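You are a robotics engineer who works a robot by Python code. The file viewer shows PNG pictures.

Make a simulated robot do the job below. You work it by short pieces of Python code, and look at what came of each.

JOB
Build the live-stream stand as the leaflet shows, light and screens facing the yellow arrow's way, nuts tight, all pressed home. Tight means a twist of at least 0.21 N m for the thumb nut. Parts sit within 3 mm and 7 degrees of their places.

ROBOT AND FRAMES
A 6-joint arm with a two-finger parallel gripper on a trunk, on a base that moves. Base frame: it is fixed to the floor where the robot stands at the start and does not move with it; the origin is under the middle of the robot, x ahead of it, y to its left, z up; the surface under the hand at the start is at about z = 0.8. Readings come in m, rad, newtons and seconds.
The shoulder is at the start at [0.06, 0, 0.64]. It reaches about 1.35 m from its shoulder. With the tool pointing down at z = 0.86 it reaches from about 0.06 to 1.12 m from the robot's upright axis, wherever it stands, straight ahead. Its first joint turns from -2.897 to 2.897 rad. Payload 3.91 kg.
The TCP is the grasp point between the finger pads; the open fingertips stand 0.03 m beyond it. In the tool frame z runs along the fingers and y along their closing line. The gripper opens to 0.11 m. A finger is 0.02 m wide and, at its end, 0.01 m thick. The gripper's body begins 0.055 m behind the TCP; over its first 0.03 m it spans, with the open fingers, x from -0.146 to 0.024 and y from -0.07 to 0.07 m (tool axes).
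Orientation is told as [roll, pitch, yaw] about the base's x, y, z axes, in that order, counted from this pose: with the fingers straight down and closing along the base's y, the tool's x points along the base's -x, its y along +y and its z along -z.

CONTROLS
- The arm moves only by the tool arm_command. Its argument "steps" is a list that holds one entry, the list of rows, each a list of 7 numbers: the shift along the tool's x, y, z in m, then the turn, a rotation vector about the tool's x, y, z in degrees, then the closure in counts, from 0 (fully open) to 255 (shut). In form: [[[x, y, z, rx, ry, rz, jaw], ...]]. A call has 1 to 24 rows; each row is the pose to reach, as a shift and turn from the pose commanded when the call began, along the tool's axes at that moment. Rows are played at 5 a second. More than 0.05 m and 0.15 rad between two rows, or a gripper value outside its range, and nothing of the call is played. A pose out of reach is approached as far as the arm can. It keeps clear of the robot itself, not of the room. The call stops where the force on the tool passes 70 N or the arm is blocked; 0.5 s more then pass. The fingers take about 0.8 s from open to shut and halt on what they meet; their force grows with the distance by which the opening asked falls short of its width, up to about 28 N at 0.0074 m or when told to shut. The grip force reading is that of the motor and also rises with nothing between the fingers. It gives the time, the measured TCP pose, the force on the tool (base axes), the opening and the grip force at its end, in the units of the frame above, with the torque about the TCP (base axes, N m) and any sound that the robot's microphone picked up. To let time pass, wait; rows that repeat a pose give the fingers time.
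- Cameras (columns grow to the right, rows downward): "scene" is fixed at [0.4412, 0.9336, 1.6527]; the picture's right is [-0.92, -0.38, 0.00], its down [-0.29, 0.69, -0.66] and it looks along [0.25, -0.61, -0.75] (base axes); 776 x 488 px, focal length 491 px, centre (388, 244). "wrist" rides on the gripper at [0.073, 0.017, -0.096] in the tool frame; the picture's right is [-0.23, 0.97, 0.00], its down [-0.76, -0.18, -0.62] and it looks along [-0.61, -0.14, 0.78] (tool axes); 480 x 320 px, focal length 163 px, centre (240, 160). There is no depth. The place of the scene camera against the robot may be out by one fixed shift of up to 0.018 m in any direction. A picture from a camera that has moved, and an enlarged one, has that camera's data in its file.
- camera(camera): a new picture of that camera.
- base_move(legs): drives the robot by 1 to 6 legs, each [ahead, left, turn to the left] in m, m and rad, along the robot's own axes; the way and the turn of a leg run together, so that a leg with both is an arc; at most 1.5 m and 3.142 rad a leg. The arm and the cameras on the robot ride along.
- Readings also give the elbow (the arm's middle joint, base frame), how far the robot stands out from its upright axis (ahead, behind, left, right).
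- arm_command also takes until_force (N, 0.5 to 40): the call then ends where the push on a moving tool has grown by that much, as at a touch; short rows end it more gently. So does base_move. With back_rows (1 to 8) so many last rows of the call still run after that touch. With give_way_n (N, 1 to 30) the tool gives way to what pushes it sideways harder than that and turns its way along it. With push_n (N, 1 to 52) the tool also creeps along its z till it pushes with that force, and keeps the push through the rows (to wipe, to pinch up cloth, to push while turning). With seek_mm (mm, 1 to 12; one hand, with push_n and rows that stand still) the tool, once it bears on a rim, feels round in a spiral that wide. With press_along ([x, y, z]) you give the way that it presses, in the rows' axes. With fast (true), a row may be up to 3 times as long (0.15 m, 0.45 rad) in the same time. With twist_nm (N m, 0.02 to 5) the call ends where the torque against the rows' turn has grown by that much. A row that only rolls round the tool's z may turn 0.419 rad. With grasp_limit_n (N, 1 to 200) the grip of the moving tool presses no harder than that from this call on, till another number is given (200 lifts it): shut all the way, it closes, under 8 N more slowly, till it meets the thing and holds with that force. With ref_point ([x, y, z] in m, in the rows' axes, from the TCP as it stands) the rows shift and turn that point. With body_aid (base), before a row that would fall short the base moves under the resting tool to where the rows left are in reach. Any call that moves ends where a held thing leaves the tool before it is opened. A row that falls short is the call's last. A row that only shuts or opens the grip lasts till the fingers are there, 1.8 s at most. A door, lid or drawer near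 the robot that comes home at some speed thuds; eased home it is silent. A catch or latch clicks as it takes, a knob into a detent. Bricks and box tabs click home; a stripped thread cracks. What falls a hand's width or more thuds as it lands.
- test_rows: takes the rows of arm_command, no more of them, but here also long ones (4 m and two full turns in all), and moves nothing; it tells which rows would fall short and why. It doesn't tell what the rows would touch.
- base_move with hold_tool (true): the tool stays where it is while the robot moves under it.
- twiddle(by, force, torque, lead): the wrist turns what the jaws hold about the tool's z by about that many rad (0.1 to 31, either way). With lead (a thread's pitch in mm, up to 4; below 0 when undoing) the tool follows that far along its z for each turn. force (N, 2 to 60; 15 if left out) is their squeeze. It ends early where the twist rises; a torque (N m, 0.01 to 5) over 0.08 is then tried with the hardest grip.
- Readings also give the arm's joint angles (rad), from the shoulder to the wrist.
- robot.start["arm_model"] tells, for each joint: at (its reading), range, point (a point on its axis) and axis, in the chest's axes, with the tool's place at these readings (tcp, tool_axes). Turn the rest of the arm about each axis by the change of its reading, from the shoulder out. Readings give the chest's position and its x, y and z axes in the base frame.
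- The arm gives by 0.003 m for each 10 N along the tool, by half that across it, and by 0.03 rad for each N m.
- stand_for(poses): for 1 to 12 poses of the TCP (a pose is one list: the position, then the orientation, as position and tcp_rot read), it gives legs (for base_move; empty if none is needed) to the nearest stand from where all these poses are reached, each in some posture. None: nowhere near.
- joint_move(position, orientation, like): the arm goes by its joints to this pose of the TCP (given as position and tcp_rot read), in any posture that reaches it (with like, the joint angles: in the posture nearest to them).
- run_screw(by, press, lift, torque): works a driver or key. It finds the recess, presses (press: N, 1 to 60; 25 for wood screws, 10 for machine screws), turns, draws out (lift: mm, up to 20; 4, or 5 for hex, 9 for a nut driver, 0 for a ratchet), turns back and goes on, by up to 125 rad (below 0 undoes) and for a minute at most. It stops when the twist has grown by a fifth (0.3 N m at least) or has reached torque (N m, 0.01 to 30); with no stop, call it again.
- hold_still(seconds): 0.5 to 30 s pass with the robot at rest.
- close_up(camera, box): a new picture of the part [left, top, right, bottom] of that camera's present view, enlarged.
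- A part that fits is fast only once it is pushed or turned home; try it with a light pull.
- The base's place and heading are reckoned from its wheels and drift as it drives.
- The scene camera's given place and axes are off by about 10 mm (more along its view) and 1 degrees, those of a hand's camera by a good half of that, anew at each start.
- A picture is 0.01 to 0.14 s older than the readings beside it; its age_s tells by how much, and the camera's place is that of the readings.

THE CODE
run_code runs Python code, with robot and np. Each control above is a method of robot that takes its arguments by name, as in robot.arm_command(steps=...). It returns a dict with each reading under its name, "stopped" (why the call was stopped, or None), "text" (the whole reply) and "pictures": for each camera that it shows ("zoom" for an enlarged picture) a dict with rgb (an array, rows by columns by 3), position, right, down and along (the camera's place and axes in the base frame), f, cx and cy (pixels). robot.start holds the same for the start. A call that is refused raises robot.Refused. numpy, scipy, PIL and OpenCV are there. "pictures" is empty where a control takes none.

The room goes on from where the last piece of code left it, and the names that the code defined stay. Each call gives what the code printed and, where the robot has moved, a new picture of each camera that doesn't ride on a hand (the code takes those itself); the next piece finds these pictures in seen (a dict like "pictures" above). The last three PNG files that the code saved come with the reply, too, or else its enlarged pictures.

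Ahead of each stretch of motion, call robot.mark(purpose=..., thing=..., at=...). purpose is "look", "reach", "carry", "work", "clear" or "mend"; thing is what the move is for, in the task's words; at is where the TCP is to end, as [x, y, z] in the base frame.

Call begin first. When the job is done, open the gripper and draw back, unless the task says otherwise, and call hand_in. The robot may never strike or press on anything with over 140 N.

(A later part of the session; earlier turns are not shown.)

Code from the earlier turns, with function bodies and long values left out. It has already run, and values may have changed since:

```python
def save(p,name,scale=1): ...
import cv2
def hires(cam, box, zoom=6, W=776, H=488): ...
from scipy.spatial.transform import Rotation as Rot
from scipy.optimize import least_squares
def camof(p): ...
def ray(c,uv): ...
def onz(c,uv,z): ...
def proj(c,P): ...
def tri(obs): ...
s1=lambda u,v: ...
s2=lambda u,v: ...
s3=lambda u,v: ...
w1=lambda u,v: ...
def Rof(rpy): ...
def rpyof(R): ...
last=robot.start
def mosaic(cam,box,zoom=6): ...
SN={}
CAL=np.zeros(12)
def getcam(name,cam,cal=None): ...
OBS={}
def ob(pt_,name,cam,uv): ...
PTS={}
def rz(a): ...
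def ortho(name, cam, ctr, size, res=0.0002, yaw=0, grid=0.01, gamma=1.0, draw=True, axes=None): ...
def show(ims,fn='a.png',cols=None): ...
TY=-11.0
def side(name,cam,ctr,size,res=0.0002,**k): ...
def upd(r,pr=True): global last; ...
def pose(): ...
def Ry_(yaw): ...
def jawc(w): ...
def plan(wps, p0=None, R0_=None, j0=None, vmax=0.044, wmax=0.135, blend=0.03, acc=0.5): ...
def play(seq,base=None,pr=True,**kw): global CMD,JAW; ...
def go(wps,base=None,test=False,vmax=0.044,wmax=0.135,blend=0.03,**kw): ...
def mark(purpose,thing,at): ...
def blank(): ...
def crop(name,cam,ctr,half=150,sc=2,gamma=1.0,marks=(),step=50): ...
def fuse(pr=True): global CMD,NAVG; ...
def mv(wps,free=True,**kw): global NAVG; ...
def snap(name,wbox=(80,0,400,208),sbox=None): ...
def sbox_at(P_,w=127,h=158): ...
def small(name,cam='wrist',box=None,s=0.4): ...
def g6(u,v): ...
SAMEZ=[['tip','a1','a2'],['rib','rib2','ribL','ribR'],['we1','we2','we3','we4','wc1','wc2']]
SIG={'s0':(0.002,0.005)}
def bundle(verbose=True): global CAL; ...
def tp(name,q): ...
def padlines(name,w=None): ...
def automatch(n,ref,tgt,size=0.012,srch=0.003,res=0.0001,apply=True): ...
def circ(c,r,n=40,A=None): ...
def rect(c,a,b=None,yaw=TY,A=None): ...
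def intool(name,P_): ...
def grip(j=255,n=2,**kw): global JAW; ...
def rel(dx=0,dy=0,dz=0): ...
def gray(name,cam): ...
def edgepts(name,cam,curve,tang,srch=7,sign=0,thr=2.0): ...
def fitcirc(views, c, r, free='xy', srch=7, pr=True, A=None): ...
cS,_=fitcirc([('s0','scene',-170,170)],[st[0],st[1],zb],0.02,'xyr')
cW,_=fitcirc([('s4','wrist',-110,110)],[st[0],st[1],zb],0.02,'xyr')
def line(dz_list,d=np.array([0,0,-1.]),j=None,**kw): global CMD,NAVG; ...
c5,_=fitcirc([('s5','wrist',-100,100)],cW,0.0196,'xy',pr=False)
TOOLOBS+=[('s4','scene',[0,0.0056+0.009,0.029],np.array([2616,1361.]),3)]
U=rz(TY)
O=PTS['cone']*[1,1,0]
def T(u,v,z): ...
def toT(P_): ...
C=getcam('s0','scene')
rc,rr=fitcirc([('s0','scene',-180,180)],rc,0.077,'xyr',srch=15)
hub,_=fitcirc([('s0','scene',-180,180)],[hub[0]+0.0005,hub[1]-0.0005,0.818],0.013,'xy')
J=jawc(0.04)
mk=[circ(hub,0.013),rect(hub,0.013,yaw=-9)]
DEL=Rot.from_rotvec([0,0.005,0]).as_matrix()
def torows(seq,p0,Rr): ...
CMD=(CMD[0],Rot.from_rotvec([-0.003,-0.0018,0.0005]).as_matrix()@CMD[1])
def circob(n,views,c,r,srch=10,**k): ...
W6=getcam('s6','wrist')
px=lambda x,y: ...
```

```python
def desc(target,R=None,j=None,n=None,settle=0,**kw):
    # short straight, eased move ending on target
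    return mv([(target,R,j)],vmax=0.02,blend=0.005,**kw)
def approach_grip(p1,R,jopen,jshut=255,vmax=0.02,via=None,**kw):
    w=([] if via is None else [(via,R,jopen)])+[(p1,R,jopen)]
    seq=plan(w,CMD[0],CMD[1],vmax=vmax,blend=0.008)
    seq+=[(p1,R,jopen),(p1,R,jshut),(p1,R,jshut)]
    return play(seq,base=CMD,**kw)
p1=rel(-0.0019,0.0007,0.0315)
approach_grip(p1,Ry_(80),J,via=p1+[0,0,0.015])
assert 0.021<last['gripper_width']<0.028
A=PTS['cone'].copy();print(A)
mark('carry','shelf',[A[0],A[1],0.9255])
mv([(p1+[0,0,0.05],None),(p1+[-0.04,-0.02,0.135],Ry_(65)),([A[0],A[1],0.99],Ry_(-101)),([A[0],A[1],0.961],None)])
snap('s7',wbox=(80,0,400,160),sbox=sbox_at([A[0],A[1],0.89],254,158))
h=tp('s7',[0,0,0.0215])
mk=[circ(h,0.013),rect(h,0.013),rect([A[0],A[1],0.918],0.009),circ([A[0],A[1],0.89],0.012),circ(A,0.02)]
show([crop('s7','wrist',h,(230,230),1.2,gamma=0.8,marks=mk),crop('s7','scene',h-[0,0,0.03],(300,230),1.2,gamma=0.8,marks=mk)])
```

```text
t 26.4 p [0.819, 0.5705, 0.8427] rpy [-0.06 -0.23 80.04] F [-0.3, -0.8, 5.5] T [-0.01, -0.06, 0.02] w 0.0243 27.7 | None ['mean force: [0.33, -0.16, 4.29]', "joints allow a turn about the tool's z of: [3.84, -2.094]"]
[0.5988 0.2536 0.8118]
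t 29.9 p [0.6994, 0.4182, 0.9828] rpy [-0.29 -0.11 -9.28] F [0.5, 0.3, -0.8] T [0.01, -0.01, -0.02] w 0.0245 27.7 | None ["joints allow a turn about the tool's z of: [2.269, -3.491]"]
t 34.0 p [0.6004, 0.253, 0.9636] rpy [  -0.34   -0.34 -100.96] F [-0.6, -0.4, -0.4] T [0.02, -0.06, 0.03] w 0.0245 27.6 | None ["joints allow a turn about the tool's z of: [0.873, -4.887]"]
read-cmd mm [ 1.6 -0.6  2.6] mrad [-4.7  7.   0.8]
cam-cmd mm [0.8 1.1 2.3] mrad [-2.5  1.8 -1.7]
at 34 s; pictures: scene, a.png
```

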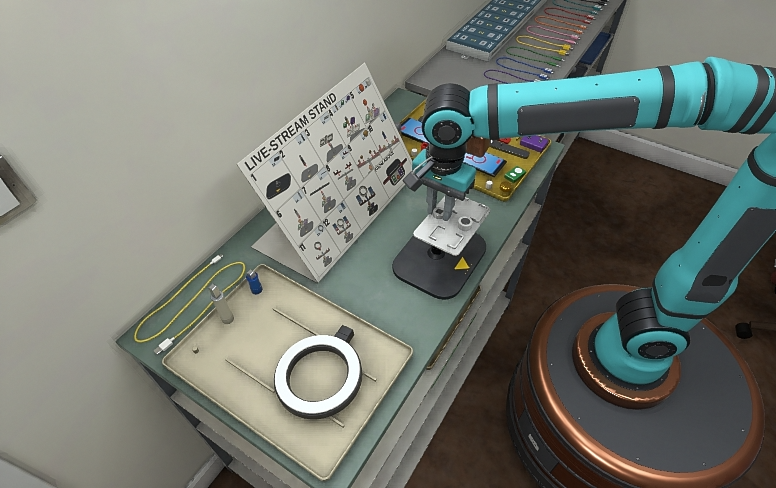

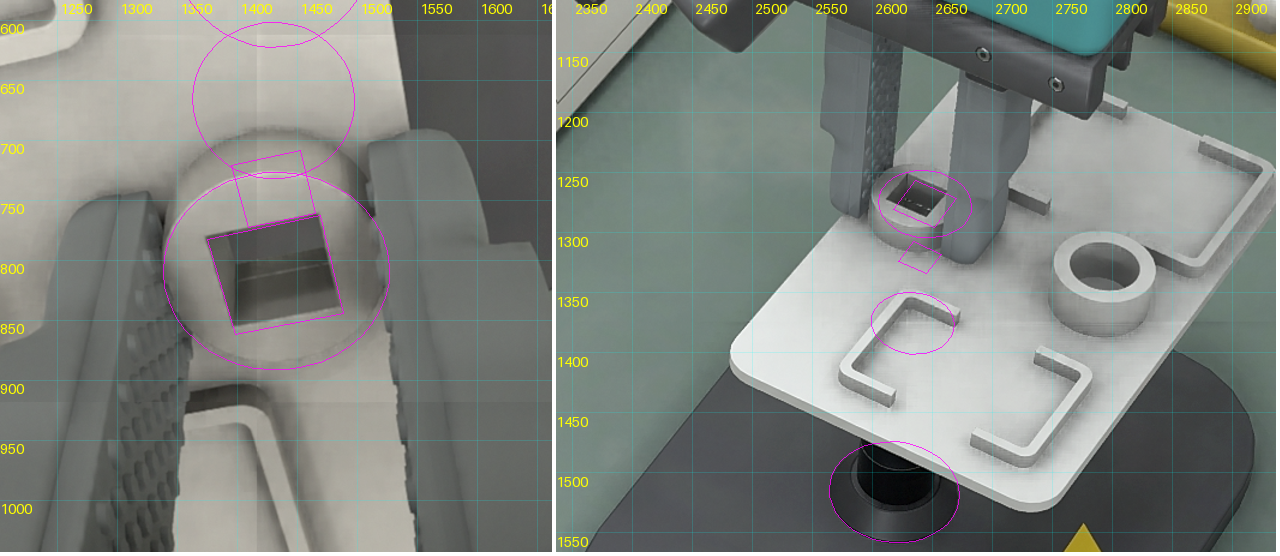

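```python
SN['s7']['wrist'],_=mosaic('wrist',(0,0,480,208))
show([small('s7',s=0.45)])
```

```text
at 34 s; pictures: a.png
```

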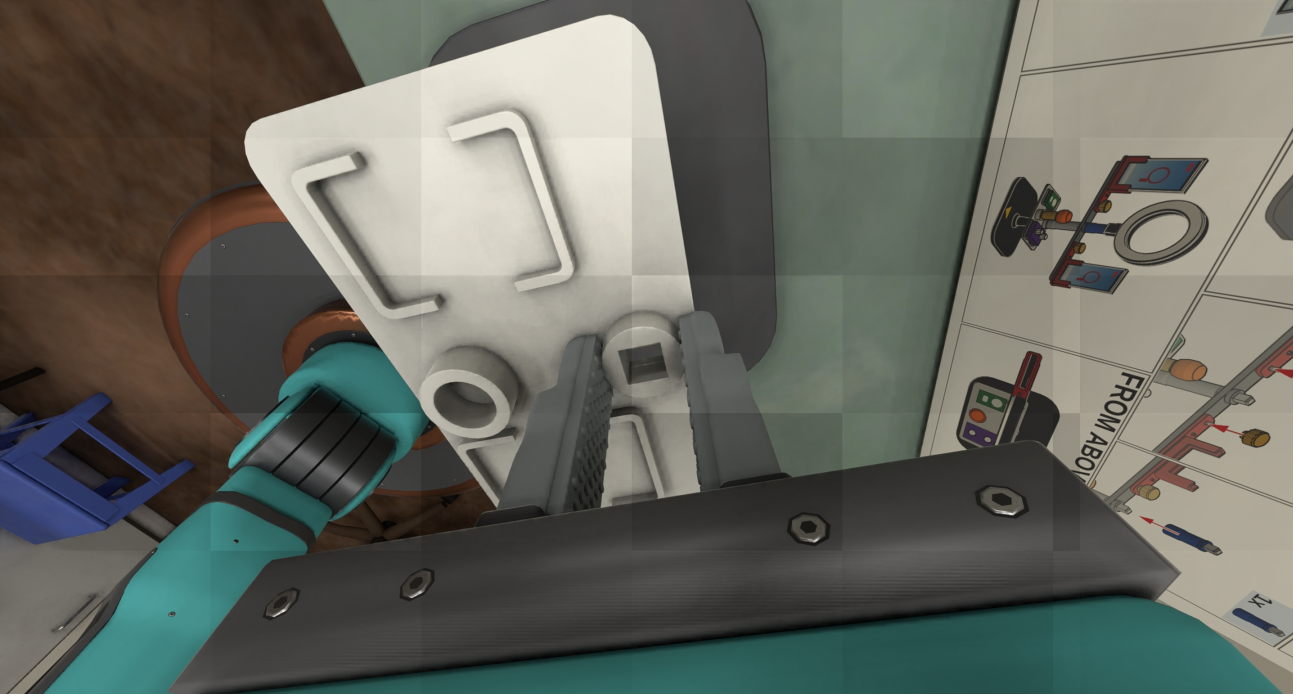

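```python
def leafplane():
    C=getcam('s0','scene')
    bl=onz(C,np.array((318,281))*6,0.801);br=onz(C,np.array((416.5,171))*6,0.801);e=(br-bl)/np.linalg.norm(br-bl)
    d=ray(C,np.array((237.5,163.5))*6);tl=C['p']+d*((bl-C['p'])@e)/(d@e);up=(tl-bl)/np.linalg.norm(tl-bl)
    return bl,np.array([e,up,np.cross(e,up)]).T
LO,LA=leafplane()
def hp(im):
    g=np.log(im.astype('f4').mean(2)+20);return cv2.GaussianBlur(g,(0,0),1.5)-cv2.GaussianBlur(g,(0,0),8)
LM={}
cand=[]
for a in np.arange(0.02,0.405,0.004):
    for b in np.arange(0.018,0.28,0.004): cand.append((a,b))
big=hp(ortho('s0','scene',LO+LA@[0.21,0.15,0],(0.42,0.30),res=0.0004,draw=False,axes=LA))
ev=cv2.cornerMinEigenVal(big,41,3)
sc_=[ev[int((0.3-b)/0.0004),int(a/0.0004)] for a,b in cand];sel=[]
for i in np.argsort(sc_)[::-1]:
    if all(np.hypot(cand[i][0]-a,cand[i][1]-b)>0.04 for a,b in sel) and sc_[i]>0.1*max(sc_): sel.append(cand[i])
print(len(sel))
for i,(a,b) in enumerate(sel):
    n='L%d'%i;PTS[n]=LO+LA@[a,b,0];LM[n]=(LA,0.024);ob(n,'s0','scene',proj(getcam('s0','scene'),PTS[n]))
for n in ('tip','a1','a2'): LM[n]=(np.eye(3),0.014)
def lmatch(name,srch=0.006,res=0.0002,thr=0.72):
    out={};c=getcam(name,'wrist')
    for n,(A_,size) in LM.items():
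        P_=PTS[n];uv=proj(c,P_)
        if (P_-c['p'])@c['R'][:,2]<0.03 or not(30<uv[0]<2850 and 30<uv[1]<1300): continue
        a=hp(ortho('s0','scene',P_,size,res=res,draw=False,axes=A_));raw=ortho(name,'wrist',P_,size+2*srch,res=res,draw=False,axes=A_)
        if (raw.max(2)==0).mean()>0.15: continue
        m=cv2.matchTemplate(hp(raw),a,cv2.TM_CCOEFF_NORMED);_,mx,_,(i,j)=cv2.minMaxLoc(m)
        if mx<thr or min(i,j)==0 or max(i,j)==m.shape[0]-1: continue
        fx=0.5*(m[j,i-1]-m[j,i+1])/(m[j,i-1]-2*mx+m[j,i+1]);fy=0.5*(m[j-1,i]-m[j+1,i])/(m[j-1,i]-2*mx+m[j+1,i])
        out[n]=proj(c,P_+A_@[(i+fx)*res-srch,-((j+fy)*res-srch),0])
    return out
SN['s7']['cmd']=(CMD[0]+[0.0006,0,0.0018],Rot.from_rotvec([-0.003,0.003,0]).as_matrix()@CMD[1]);SN['s7']['pt'],SN['s7']['Rt']=SN['s7']['cmd']
for s in SN:
    m=lmatch(s,srch=0.008);print(s,len(m),end='; ')
    for n,uv in m.items():
        if n[0]=='L' or (s,'wrist') not in OBS[n]: ob(n,s,'wrist',uv)
W7=getcam('s7','wrist')
circob('hub7',[('s7','wrist',-180,180)],tp('s7',[0.0004,0,0.0215]),0.013,srch=5)
C=getcam('s0','scene');spx=lambda x,y:(2350+(x-575)/1.2,1150+(y-52)/1.2)
circob('hub7',[('s7','scene',-180,180)],onz(C,spx(915,194),0.942),0.013,srch=5)
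circob('sock7',[('s7','wrist',-180,180)],onz(W7,np.array([465,400])/0.45,0.946),0.014,srch=8)
circob('sock7',[('s7','scene',-180,180)],onz(C,spx(1104,267),0.946),0.014,srch=6)
bundle(False)
def errs(n): return [round(float(np.linalg.norm(proj(getcam(*k),PTS[n])-uv)),1) for k,uv in OBS[n].items()]
print({n:errs(n) for n in LM if len(OBS[n])>1})
for n in ('hub7','sock7','cone'): print(n,PTS[n],errs(n))
print(intool('s7',PTS['hub7']),np.degrees(np.arctan2(*(PTS['hub7']-PTS['sock7'])[[1,0]])));blank()
```

```text
40
s0 5; s1 8; s2 0; s3 0; s4 3; s5 3; s6 0; s7 6; circle [0.5996 0.2542 0.9417] r 0.0125 med res 0.74 n 92
circle [0.6021 0.2531 0.942 ] r 0.0123 med res 0.31 n 91
circle [0.543  0.2654 0.946 ] r 0.0137 med res 0.89 n 92
circle [0.5448 0.2637 0.946 ] r 0.0136 med res 0.65 n 92
cal [-0.     -0.0045  0.0061  0.0236  0.0033 -0.0175 -0.0055 -0.0025 -0.0006 -0.0069 -0.0056 -0.0057] 
sd  [0.0029 0.0021 0.002  0.0023 0.0027 0.0023 0.0006 0.0005 0.0008 0.0023 0.003  0.0027]
s0 [-0.5 -0.1  0.5 -0.  -1.1 -1.9]; s1 [ 0.3  0.   0.2  0.4 -0.3 -0.9]; s2 [-0.7 -0.2 -0.4  0.5 -0.3 -0. ]; s3 [ 0.3  0.5  0.1  0.  -0.  -0. ]; s4 [-0.2  0.5  0.   0.2  0.1  0.1]; s5 [-0.5  0.5 -0.4  0.2  0.1  0. ]; s6 [ 0.  -1.7 -0.2 -0.3  0.2 -0.3]; s7 [ 0.5 -0.1  0.2  0.7  0.2  2.6]; 
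{'L0': [0.4, 0.3], 'L1': [0.3, 0.1], 'L11': [0.5, 0.5, 0.2, 0.0], 'L13': [0.1, 0.6, 0.3], 'L16': [0.6, 0.6, 0.2], 'L20': [0.1, 0.1], 'L27': [0.3, 0.5, 0.0], 'L35': [0.8, 0.4], 'tip': [0.6, 0.2, 0.4, 0.2, 0.2], 'a1': [0.5, 0.3, 0.2, 0.4, 0.5], 'a2': [0.6, 0.5, 0.2, 0.4, 0.3]}
hub7 [0.601  0.2559 0.9454] [0.1, 0.3]
sock7 [0.5443 0.2656 0.9476] [0.5, 1.4]
cone [0.5982 0.2534 0.8121] [0.9, 0.5, 0.1, 0.5, 0.2]
[0.0027 0.0004 0.0181] -9.689730795281365
at 34 s; pictures: a.png
```

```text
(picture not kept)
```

```python
def pmatch(refk,Pr,Ar,tgtk,Pt,At,size=0.014,srch=0.003,res=0.0001):
    a=hp(ortho(*refk,Pr,size,res=res,draw=False,axes=Ar));b=hp(ortho(*tgtk,Pt,size+2*srch,res=res,draw=False,axes=At))
    m=cv2.matchTemplate(b,a,cv2.TM_CCOEFF_NORMED);_,mx,_,(i,j)=cv2.minMaxLoc(m)
    return proj(getcam(*tgtk),Pt+At@[i*res-srch,-(j*res-srch),0]),mx
shelfpts={n:PTS[n].copy() for n in ('hub','sock','we5','we6','we7','we8')}
# shelf in the hand: tool coordinates in s6, moved along the tool
Q={n:intool('s6',p)-intool('s6',PTS['hub']) for n,p in shelfpts.items()}
x=np.array([0,0,0.022,0,0,-0.017])
def shelfP(x,n): return tp('s7',x[:3]+Rot.from_rotvec(x[3:]).as_matrix()@Q[n])
for it in range(2):
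    o={}
    for n in Q:
        At=SN['s7']['Rt']@Rot.from_rotvec(x[3:]).as_matrix()@SN['s6']['Rt'].T
        o[n]=pmatch(('s6','wrist'),shelfpts[n],np.eye(3),('s7','wrist'),shelfP(x,n),At,size={'hub':0.018,'sock':0.026}.get(n,0.012))
    s=least_squares(lambda x:np.concatenate([proj(getcam('s7','wrist'),shelfP(x,n))-o[n][0] for n in Q]+[x[3:5]/0.01]),x,loss='soft_l1');x=s.x
    print(x,np.round(s.fun,1),[round(o[n][1],2) for n in o])
h=shelfP(x,'hub');sk=shelfP(x,'sock');print(h,sk,np.degrees(np.arctan2(*(h-sk)[[1,0]])),PTS['cone'])
mk=[circ(h,0.013),rect(h,0.013),circ(sk,0.014),circ(sk,0.0102)]+[shelfP(x,n) for n in Q]
show([crop('s7','scene',h+[-0.02,0.02,0],(160,120),2.5,gamma=0.9,marks=mk)])
```

```text
[-0.0004 -0.0004  0.0231  0.0008  0.0077 -0.0179] [-0.6  0.1 -0.1  0.5  0.1  0.2 -0.1 -0.3  0.2  0.   0.4 -0.6  0.1  0.8] [0.69, 0.72, 0.89, 0.95, 0.83, 0.88]
[-0.0004 -0.0003  0.023  -0.0013  0.0082 -0.019 ] [-0.5  0.2  0.2  0.6 -0.   0.3  0.4 -0.4  0.2  0.  -0.4 -0.7 -0.1  0.8] [0.73, 0.81, 0.89, 0.95, 0.82, 0.88]
[0.5997 0.253  0.9404] [0.5418 0.264  0.9439] -10.754802586486601 [0.5982 0.2534 0.8121]
at 34 s; pictures: a.png
```

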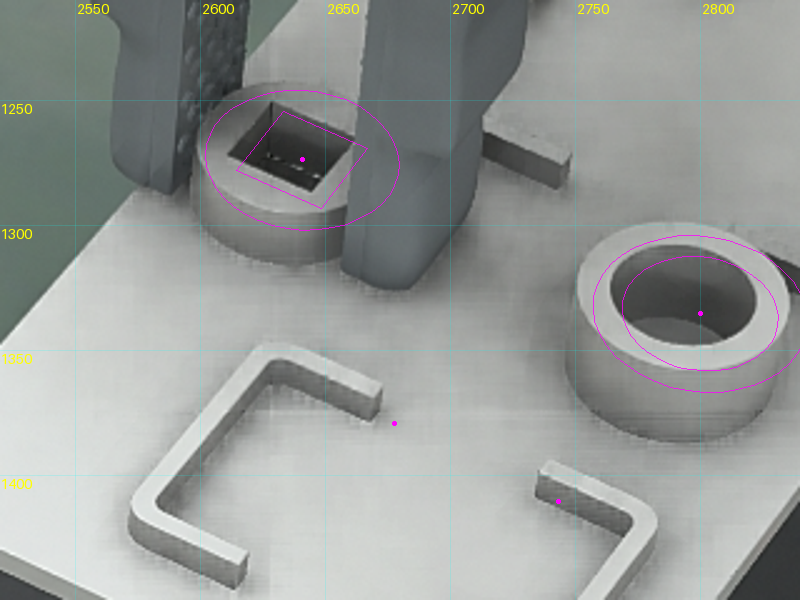

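```python
show([crop('s7','scene',tp('s7',[0,0,0.02]),(75,65),4.5,gamma=0.9,marks=padlines('s7'),step=20),crop('s7','wrist',tp('s7',[0,0,0.023]),(170,145),2,gamma=0.9,marks=padlines('s7'),step=50),
crop('s0','scene',PTS['hub'],(60,50),5,step=20),crop('s6','wrist',PTS['hub'],(120,100),2.5,step=20)],cols=2)
```

```text
at 34 s; pictures: a.png
```

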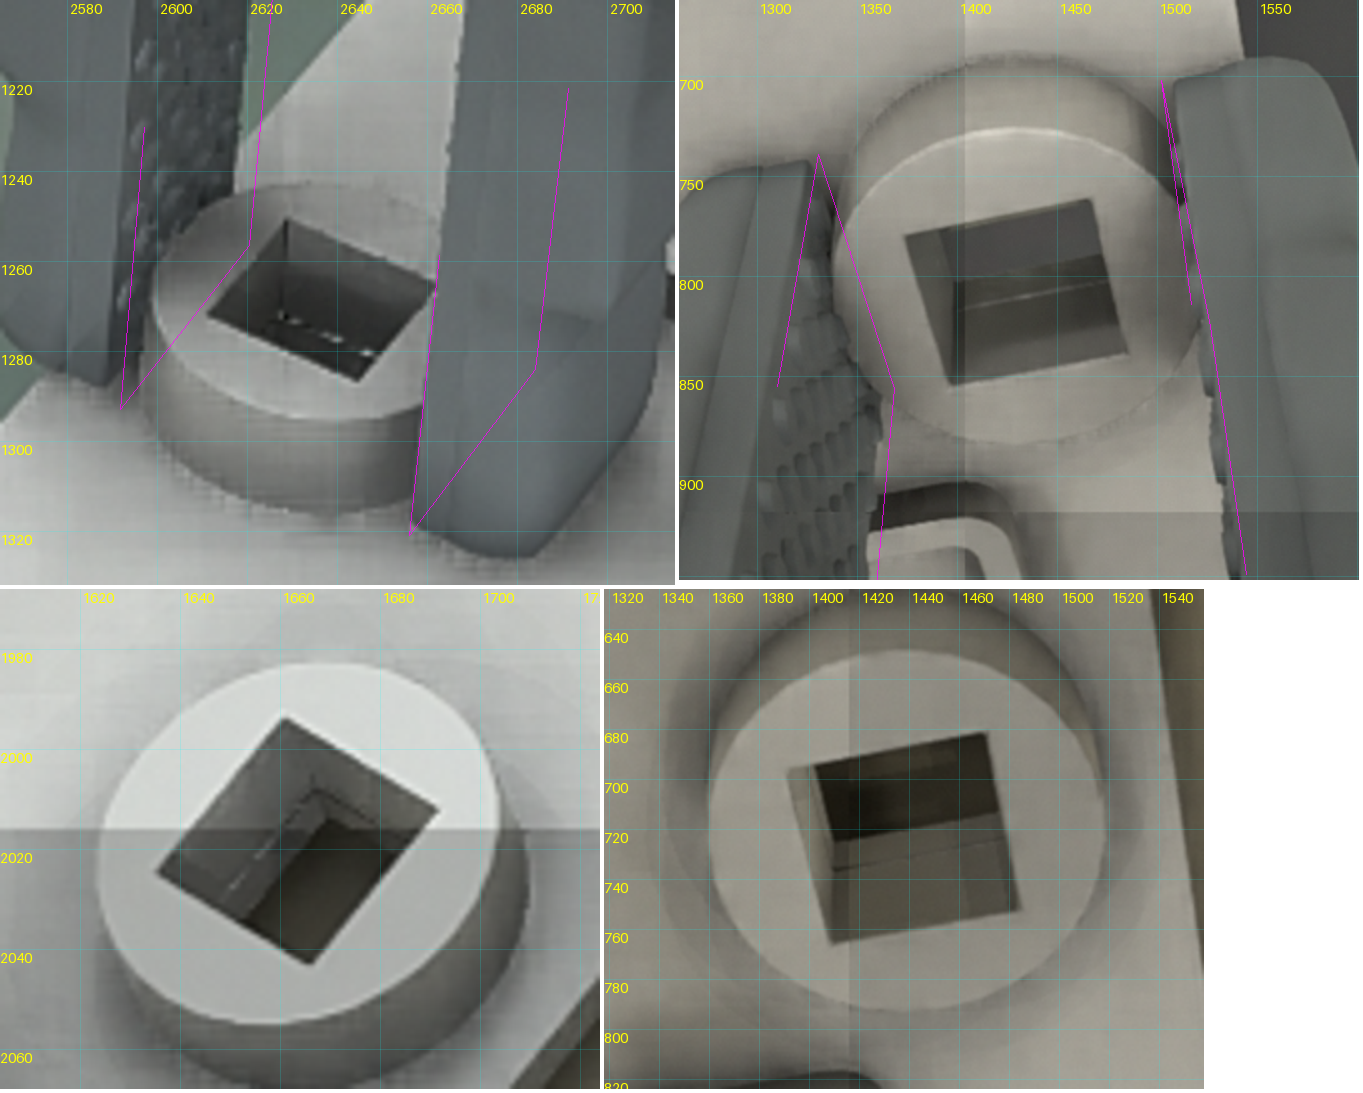

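```python
SAMEZ=SAMEZ[:2]
for n in ['we1','we2','we3','we4','wc2','we5','we6','we7','we8','hub','hub7','sock7','sock']: OBS.pop(n,None)
def mid(c): 
    # crossing of the diagonals
    c=[np.r_[p,1] for p in c];x=np.cross(np.cross(c[0],c[2]),np.cross(c[1],c[3]));return x[:2]/x[2]
ob('hub','s0','scene',mid([(1635.2,2024.4),(1661,1993.4),(1691.8,2012.2),(1666.4,2043.2)]))
ob('hub','s6','wrist',mid([(1391,696.5),(1471.5,681),(1484.5,752.5),(1409,766)]))
ob('hub7','s7','wrist',mid([(1373.5,779.5),(1467,761),(1486,838),(1396.5,854.5)]))
ob('hub7','s7','scene',mid([(2611,1272),(2628.5,1250.5),(2662.7,1264.7),(2645,1287)]))
for n,k,c0 in [('sock',('s0','scene'),shelfpts['sock']),('sock',('s6','wrist'),onz(getcam('s6','wrist'),px(390,551),0.824)),('sock7',('s7','wrist'),onz(getcam('s7','wrist'),np.array([465,400])/0.45,0.946)),('sock7',('s7','scene'),onz(getcam('s0','scene'),(2793.2,1324.5),0.946))]:
    circob(n,[(*k,-180,180)],c0,0.0102,srch=6)
TOOLOBS+=[('s7','scene',[0.01,0.0128,0.03],np.array([2590,1288.]),1.5),('s7','scene',[0.01,-0.0128,0.03],np.array([2657.5,1318.5]),1.5)]
print(proj(getcam('s7','scene'),tp('s7',[0.01,0.0128,0.03])))
show([crop('s0','scene',(shelfpts['we5']+shelfpts['we8'])/2+[-0.004,0,0],(120,100),2.7,step=20),crop('s7','scene',(2665,1405),(120,80),2.7,step=20),crop('s6','wrist',(1030,440),(260,230),1.25),crop('s7','wrist',(960,480),(330,260),1.1)],cols=2)
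```

```text
circle [0.8767 0.5584 0.8221] r 0.0096 med res 0.33 n 92
circle [0.8758 0.5577 0.824 ] r 0.0094 med res 0.69 n 92
circle [0.544  0.2672 0.946 ] r 0.0113 med res 1.12 n 78
circle [0.5444 0.2635 0.946 ] r 0.0093 med res 0.58 n 92
[2590.421 1292.271]
at 34 s; pictures: a.png
```

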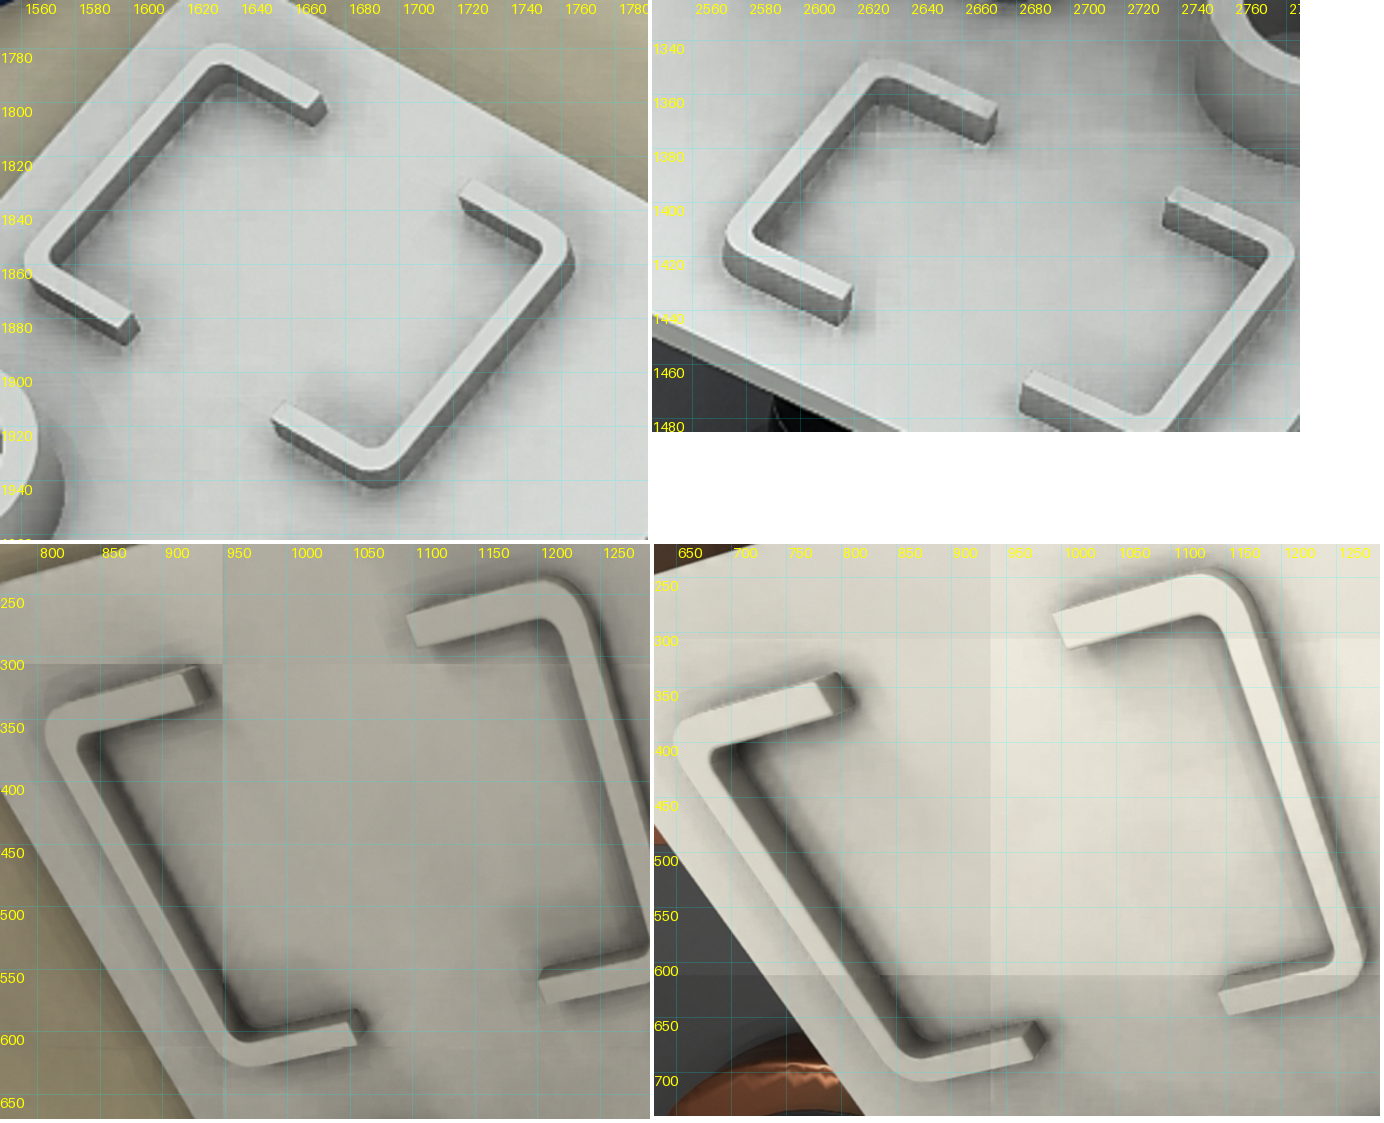

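```python
for n,a,b,c_,d in [('we5',(1668.0,1798.7),(919.2,325.2),(2685,1464.6),(785.9,359.5)),('we6',(1724.6,1831.7),(1098.8,280),(2616.9,1434.4),(999.1,299.5)),('we7',(1598.7,1881.3),(1051.6,601.2),(2738.1,1396.3),(969.1,677.7)),('we8',(1655.2,1913.7),(1204,568.8),(2671.1,1366.5),(1147.7,637.7))]:
    ob(n,'s0','scene',a);ob(n,'s6','wrist',b);ob(n+'7','s7','scene',c_);ob(n+'7','s7','wrist',d)
OBS.pop('sock');OBS.pop('sock7')
import itertools
def ex1(P):
    ns=['hub','we5','we6','we7','we8']
    r=[(np.linalg.norm(P[a]-P[b])-np.linalg.norm(P[a+'7']-P[b+'7']))/0.0002 for a,b in itertools.combinations(ns,2)]
    return r+[intool('s7',P['hub7'])[1]/0.0003]
EXTRA=[ex1]
import inspect
def bundle(verbose=False):
    global CAL
    names=[k for k in OBS if len(OBS[k])>=2]
    sn=sorted({k[0] for n in names for k in OBS[n] if k[1]=='wrist'}|{t[0] for t in TOOLOBS})
    d0=[np.r_[SN[s]['pt']-SN[s]['cmd'][0],Rot.from_matrix(SN[s]['Rt']@SN[s]['cmd'][1].T).as_rotvec()] for s in sn]
    x0=np.concatenate([CAL]+d0+[tri([(getcam(*k),uv) for k,uv in OBS[n].items()])[0] for n in names])
    m=12+6*len(sn);by={}
    for i,n in enumerate(names):
        for k,uv in OBS[n].items():
            k=('s0','scene') if k[1]=='scene' else k
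            by.setdefault(k,([],[]));by[k][0].append(i);by[k][1].append(uv)
    def res(x):
        cal=x[:12];D=x[12:m].reshape(-1,6);PP=x[m:].reshape(-1,3);P=dict(zip(names,PP));r=[]
        RR=Rot.from_rotvec(D[:,3:]).as_matrix()
        for s,d,Rr in zip(sn,D,RR):
            SN[s]['pt']=SN[s]['cmd'][0]+d[:3];SN[s]['Rt']=Rr@SN[s]['cmd'][1]
            sg=SIG.get(s,(0.001,0.0025));r+=list(d[:3]/sg[0])+list(d[3:]/sg[1])
        cams={k:getcam(*k,cal) for k in by}
        for k,(ix,uv) in by.items(): r+=list(((proj(cams[k],PP[ix])-np.array(uv))/1.0).ravel())
        for nm,cam,q,uv,s in TOOLOBS:
            r+=list((proj(cams.get(('s0','scene') if cam=='scene' else (nm,cam)) or getcam(nm,cam,cal),SN[nm]['pt']+SN[nm]['Rt']@q)-uv)/s)
        for g in SAMEZ:
            g=[n for n in g if n in P]
            z=np.array([P[n][2] for n in g]);r+=list((z-z.mean())/0.0003)
        for e in EXTRA: r+=list(e(P))
        r+=list(cal/np.repeat([0.015,0.017,0.005,0.01],3))
        return np.array(r)
    s=least_squares(res,x0,loss='soft_l1',x_scale=0.01);res(s.x)
    CAL=s.x[:12];PTS.update(dict(zip(names,s.x[m:].reshape(-1,3))))
    print('cal',CAL)
    print('; '.join('%s %s'%(n_,np.round(d*1000,1)) for n_,d in zip(sn,s.x[12:m].reshape(-1,6))))
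    print('bad',{n:errs(n) for n in names if max(errs(n))>1.8})
    if verbose: print([(nm,cam[0],np.round(proj(getcam(nm,cam),SN[nm]['pt']+SN[nm]['Rt']@q)-uv,1).tolist()) for nm,cam,q,uv,s_ in TOOLOBS])
bundle(True)
for n in ['hub','we5','we6','we7','we8']: print(n,PTS[n],PTS[n+'7'],intool('s7',PTS[n+'7']))
print(PTS['cone'],PTS['ktop'],PTS['rib'],PTS['ribL'])
for a,b in(('we87','we77'),('we67','we57')): d=PTS[a]-PTS[b];print(np.degrees(np.arctan2(d[1],d[0])))
d=PTS['we67']+PTS['we57']-PTS['we87']-PTS['we77'];print(np.degrees(np.arctan2(d[1],d[0]))-90)
d=PTS['a2']-PTS['a1'];print(np.degrees(np.arctan2(d[1],d[0]))-90);blank()
```

```text
cal [-0.0002 -0.0038  0.0045  0.0222  0.0027 -0.0179 -0.0056 -0.0021 -0.0003 -0.0041 -0.0054 -0.0054]
s0 [-0.4  0.3  0.6  0.6 -1.3 -2.5]; s1 [ 0.4  0.2 -0.1  1.4 -0.7 -1.4]; s2 [-0.8 -0.9 -0.5 -0.3 -0.5  0.4]; s3 [ 0.5 -0.1 -0.3  0.  -0.  -0. ]; s4 [-0.2  0.5  0.4  0.1 -0.   0.4]; s5 [-0.5  0.4 -0.3  0.2  0.1  0.1]; s6 [-0.5  0.4 -0.3  0.1  0.1  0. ]; s7 [ 1.2 -0.7  1.   1.1  0.9  1.8]
bad {'bar': [3.7, 0.8, 0.5], 'ribL': [3.6, 1.0]}
[('s0', 'w', [-5.8, -0.3]), ('s0', 'w', [-5.4, 3.1]), ('s0', 'w', [3.7, -2.2]), ('s0', 'w', [5.5, -1.4]), ('s0', 's', [-1.1, -1.1]), ('s1', 's', [-0.6, -1.0]), ('s2', 's', [-3.3, -3.3]), ('s2', 'w', [-4.4, 0.1]), ('s2', 'w', [1.7, -0.3]), ('s2', 'w', [3.2, 1.7]), ('s3', 's', [-0.9, -1.4]), ('s3', 'w', [-5.0, 1.1]), ('s3', 'w', [2.2, -1.5]), ('s4', 's', [-1.2, -2.5]), ('s7', 's', [-1.0, 1.1]), ('s7', 's', [-1.6, -0.1])]
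hub [0.8176 0.5694 0.8216] [0.6011 0.2537 0.9431] [0.0009 0.0001 0.0211]
we5 [0.8588 0.4947 0.8206] [0.561  0.3289 0.9415] [ 0.0673 -0.0534  0.0228]
we6 [0.835  0.4991 0.8201] [0.5847 0.3242 0.9412] [ 0.0671 -0.0292  0.0229]
we7 [0.8654 0.5303 0.8177] [0.5538 0.2934 0.9396] [ 0.031  -0.0538  0.0247]
we8 [0.8413 0.5347 0.8182] [0.5778 0.2886 0.9396] [ 0.0309 -0.0293  0.0246]
[0.5982 0.2532 0.8121] [0.9544 0.6466 0.9022] [0.6097 0.5765 0.8082] [0.8887 0.6405 0.8084]
-11.247886211353855
-11.310182314588584
-11.256054121194168
-11.008216830331904
at 34 s; pictures: a.png
```

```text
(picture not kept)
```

```python
CMD=(SN['s7']['pt'].copy(),SN['s7']['Rt'].copy());NAVG=5
A=PTS['cone'].copy()
dR=rz(0.25)@Rot.from_rotvec(U[:,0]*np.radians(-2.8)).as_matrix()
h=PTS['hub7'];R1=dR@CMD[1]
def tcp_for(hz): return np.array([A[0],A[1],hz])-dR@(h-CMD[0])
seq=[(tcp_for(0.941),R1,255),(tcp_for(0.937),R1,255)]+[(tcp_for(z),R1,255) for z in np.arange(0.934,0.897,-0.004)]
b0=CMD;tgt=tcp_for(0.904);print(tgt)
r=play(seq,base=CMD,until_force=10)
blank()
```

```text
[0.5982 0.2533 0.9252]
t 35.8 p [0.599, 0.2536, 0.9507] rpy [  -0.17   -3.04 -100.84] F [1.0, 0.1, -1.8] T [-0.02, -0.05, 0.02] w 0.0245 28.3 | stopped in row 6: the force on the tool changed by as much as was asked; the commanded pose now lies on the row's line, as far along as the tool got ["joints allow a turn about the tool's z of: [0.873, -4.887]", "stopped in row 6: the force on the tool changed by as much as was asked; the commanded pose now lies on the row's line, as far along as the tool got"]
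at 36 s; pictures: scene, a.png
```

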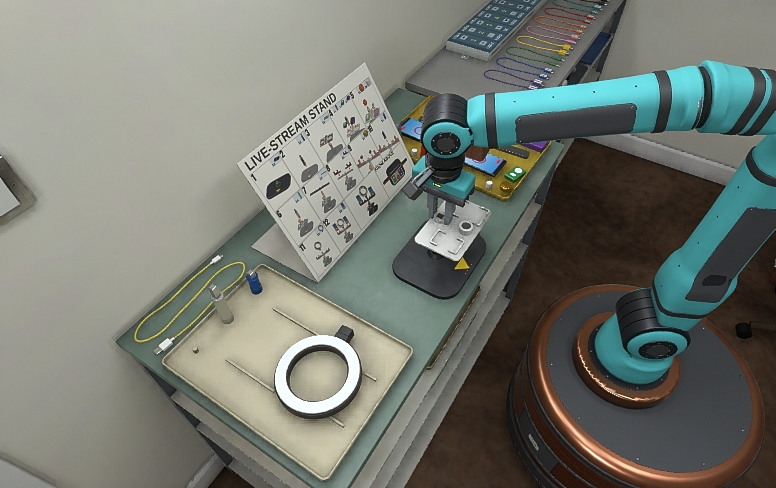

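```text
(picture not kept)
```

```python
CMD=(np.array([tgt[0],tgt[1],0.9507]),R1);NAVG=4
snap('s8',wbox=(80,0,320,160),sbox=sbox_at([A[0],A[1],0.92],127,158))
h8=CMD[0]+dR@(h-b0[0])
mk=[rect(h8,0.0125),rect([A[0],A[1],0.918],0.009)]
show([crop('s8','wrist',h8,(130,110),2.2,gamma=0.6,marks=mk),crop('s8','scene',h8-[0.02,-0.02,0],(150,130),2.2,gamma=0.8,marks=mk+[PTS[n+'7']*0+CMD[0]+dR@(PTS[n+'7']-b0[0]) for n in('we5','we6','we7','we8')])])
```

```text
cam-cmd mm [-0.1 -0.3  0.1] mrad [-1.4 -3.1 -6.6]
at 36 s; pictures: a.png
```

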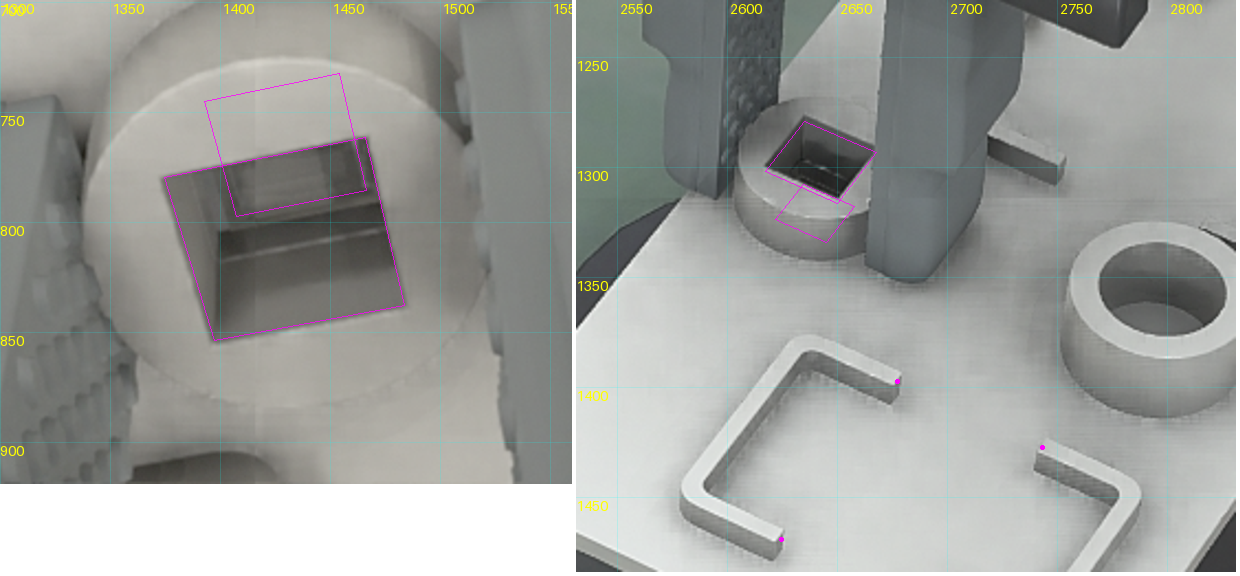

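```python
mark('work','shelf',tgt)
r=line(list(np.arange(0.003,0.0335,0.003)),until_force=22)
blank()
```

```text
t 38.5 p [0.5996, 0.2526, 0.925] rpy [   0.06   -3.09 -100.84] F [4.3, -2.2, 13.2] T [-0.06, -0.18, -0.01] w 0.0245 28.0 | None ["joints allow a turn about the tool's z of: [0.873, -4.887]", 'heard: snap']
at 38 s; pictures: scene, a.png
```

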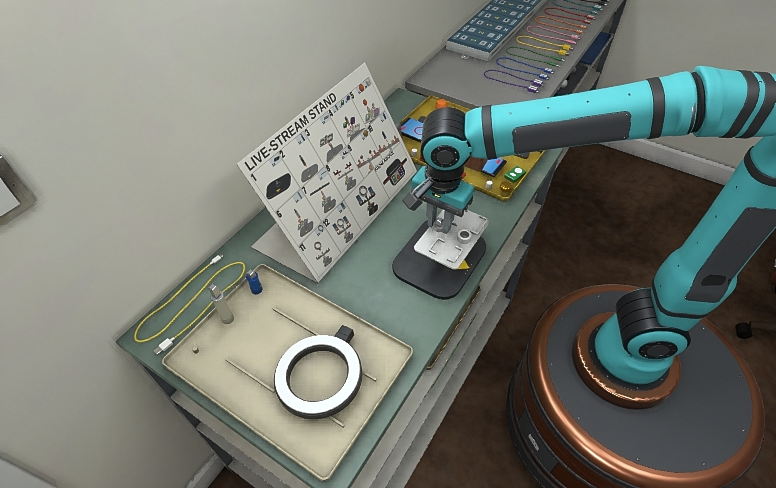

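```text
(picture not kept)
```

```python
r=line([0.003,0.003])
r=line([-0.006,-0.012,-0.012,-0.012])
print(CMD[0])
SN['r0']={'scene':mosaic('scene',(385,85,560,210))[0]}
C=getcam('s0','scene')
show(ortho('r0','scene',T(0.1,-0.39,0.812),(0.42,0.32),res=0.0003,yaw=TY,grid=0.02))
```

```text
t 38.9 p [0.5995, 0.2525, 0.9246] rpy [   0.17   -2.98 -100.96] F [5.0, -2.6, 20.4] T [-0.03, -0.17, -0.02] w 0.0245 28.1 | None ["joints allow a turn about the tool's z of: [0.873, -4.887]"]
t 39.8 p [0.5997, 0.2526, 0.9247] rpy [   0.     -3.04 -100.9 ] F [4.1, -1.9, -11.3] T [-0.01, -0.19, -0.02] w 0.0245 28.3 | None ['mean force: [4.0, -2.03, -9.87]', "joints allow a turn about the tool's z of: [0.873, -4.887]"]
[0.5982 0.2533 0.9267]
at 40 s; pictures: scene, a.png
```

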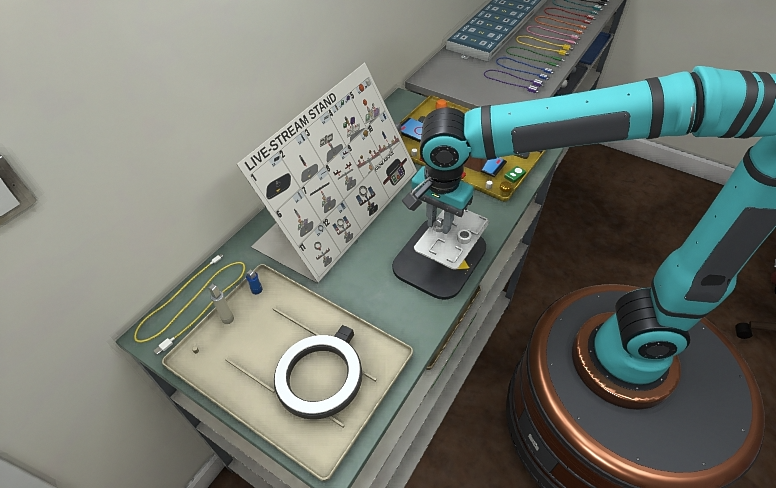

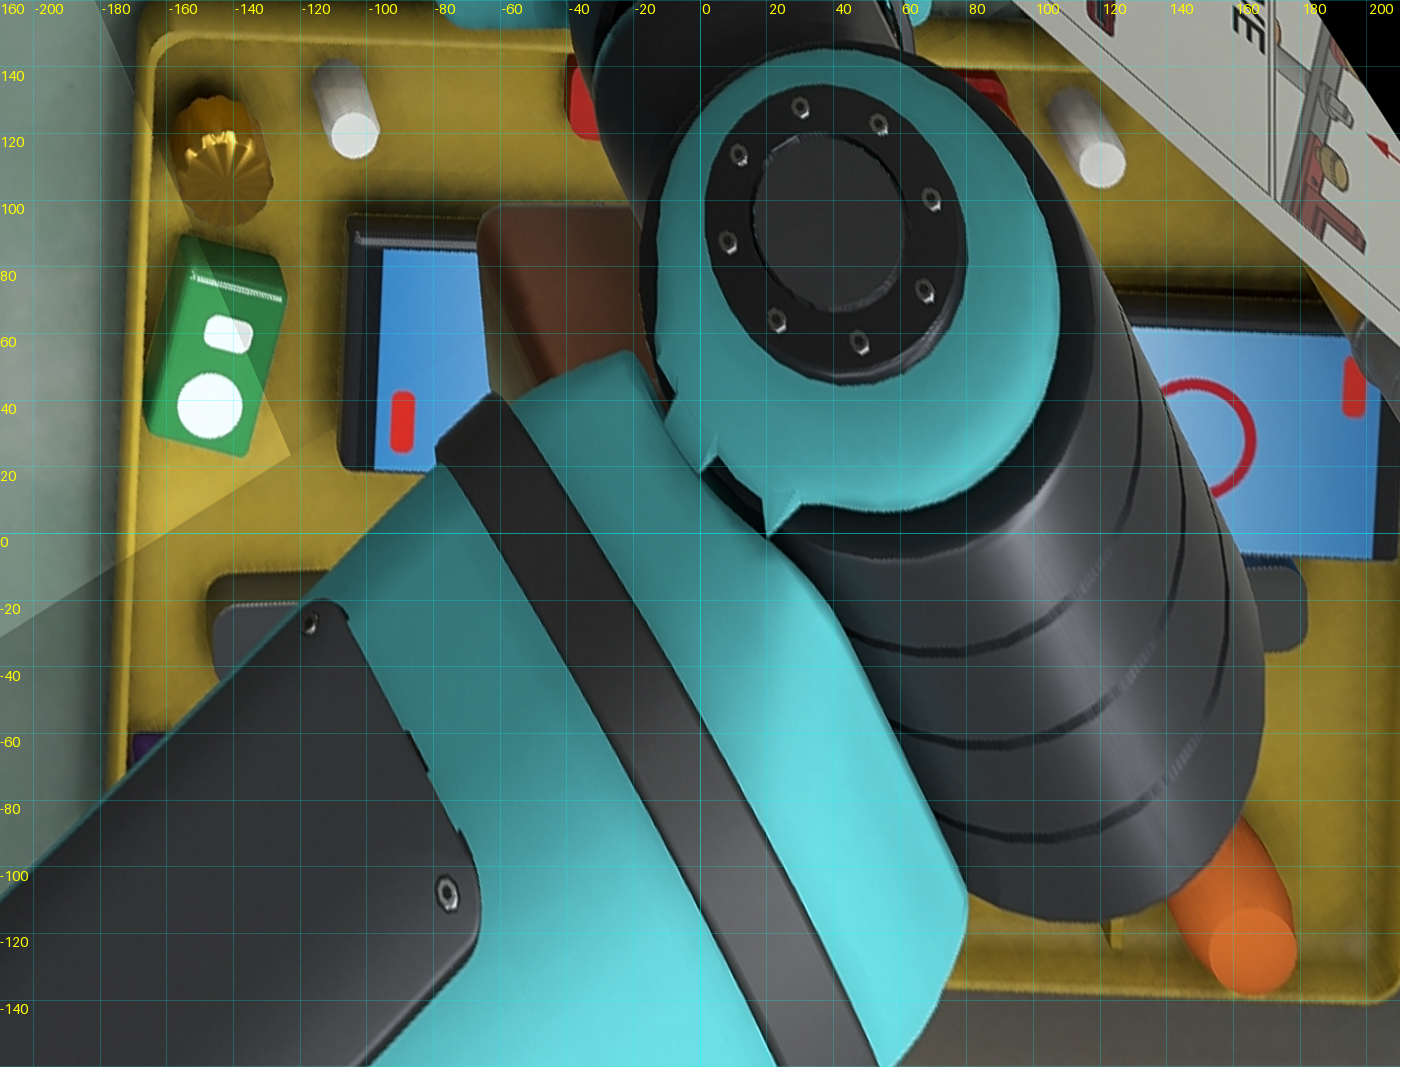

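```python
show([ortho('s0','scene',T(0.1,-0.39,0.812),(0.42,0.32),res=0.00036,yaw=TY,grid=0.02)],'a.png')
W0_=getcam('s0','wrist')
show([crop('s0','wrist',(40*6+606*1.5,60*6+525*1.5),(60,50),4,step=20),crop('s0','scene',(np.array(s1(115,380))*6),(60,70),3,step=20)],'b.png')
```

```text
at 40 s; pictures: a.png, b.png
```

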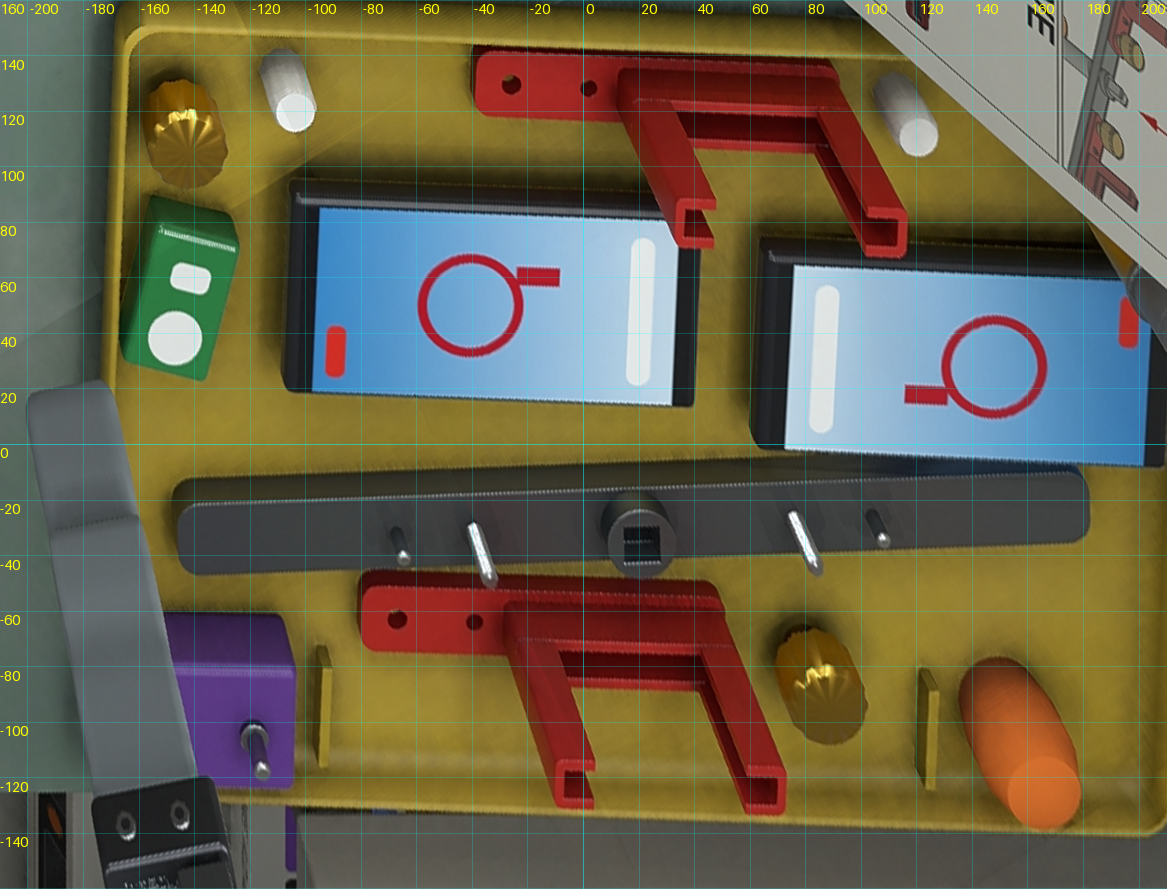

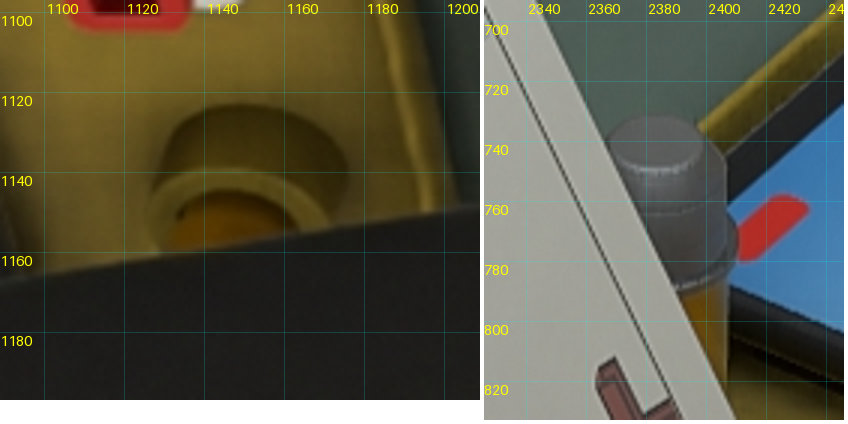

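```python
C=getcam('s0','scene');W0_=getcam('s0','wrist')
e0=onz(W0_,(1149,1123),0.804);d=e0-W0_['p'];d[2]=0;d/=np.linalg.norm(d)
for rr in (0.014,0.016):
    m=e0+d*rr
    s=least_squares(lambda x:proj(C,np.array([m[0],m[1],x[0]]))-[2383,740],[0.88]);print(toT(m),s.x,s.fun)
LO,LA=leafplane()
for n in LM:
    if n[0]=='L' and len(OBS[n])>1: print(n,np.round((PTS[n]-LO)@LA,4),end=' ')
print();print(toT(LO),toT(LO+LA@[0.415,0,0]),toT(LO+LA@[0.415,0.296,0]))
def onplane(c,uv,p0,n): d=ray(c,uv);return c['p']+d*((p0-c['p'])@n)/(d@n)
for uv in ((416.5,171),(364.5,62.5)): print('edge',toT(onplane(C,np.array(uv)*6,LO,LA[:,2])))
c2=getcam('s2','wrist')
for uv in ((606,1246),(2310,980),(374,1536),(2620,1274)): print(intool('s2',onplane(c2,uv,tp('s2',[0.022,0,0]),SN['s2']['Rt'][:,0])))
SN['s7']['scene']=np.maximum(SN['s7']['scene'],0)
def boxl(name,lo,hi):
    x0,y0,z0=lo;x1,y1,z1=hi
    L=[[[x0,y0,z],[x1,y0,z],[x1,y1,z],[x0,y1,z],[x0,y0,z]] for z in (z0,z1)]+[[[x,y,z0],[x,y,z1]] for x in (x0,x1) for y in (y0,y1)]
    return [tp(name,l) for l in L]
GB=[([-0.022,-0.045,-0.07],[0.022,0.045,-0.05]),([-0.025,-0.045,-0.11],[0.025,0.045,-0.07]),([-0.146,-0.038,-0.13],[-0.105,0.038,-0.055]),([0.068,0.0,-0.13],[0.105,0.04,-0.085]),([-0.042,-0.042,-0.16],[0.042,0.042,-0.11])]
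show([crop(s,'scene',tp(s,[-0.03,0,-0.08]),(520,430),0.7,marks=sum([boxl(s,*b) for b in GB],[]),step=200) for s in ('s0','s1')])
```

```text
[ 0.2743 -0.2875  0.804 ] [0.873] [12.4577  0.1741]
[ 0.2761 -0.2882  0.804 ] [0.8718] [9.8128 0.129 ]
L0 [0.3407 0.0885 0.0052] L1 [0.3007 0.0925 0.0051] L11 [0.3287 0.0409 0.005 ] L13 [0.2244 0.049  0.0055] L16 [0.3689 0.0449 0.0048] L20 [0.1401 0.0453 0.0061] L27 [0.2886 0.0489 0.0051] L35 [0.3611 0.1242 0.0049] 
[0.1798 0.1957 0.801 ] [ 0.1798 -0.2193  0.801 ] [ 0.3284 -0.2194  1.057 ]
edge [ 0.1798 -0.2216  0.801 ]
edge [ 0.3305 -0.2217  1.0606]
[ 0.022  -0.0553 -0.0543]
[ 0.022   0.0558 -0.0545]
[ 0.022  -0.056  -0.0734]
[ 0.022   0.0555 -0.0732]
at 40 s; pictures: a.png
```

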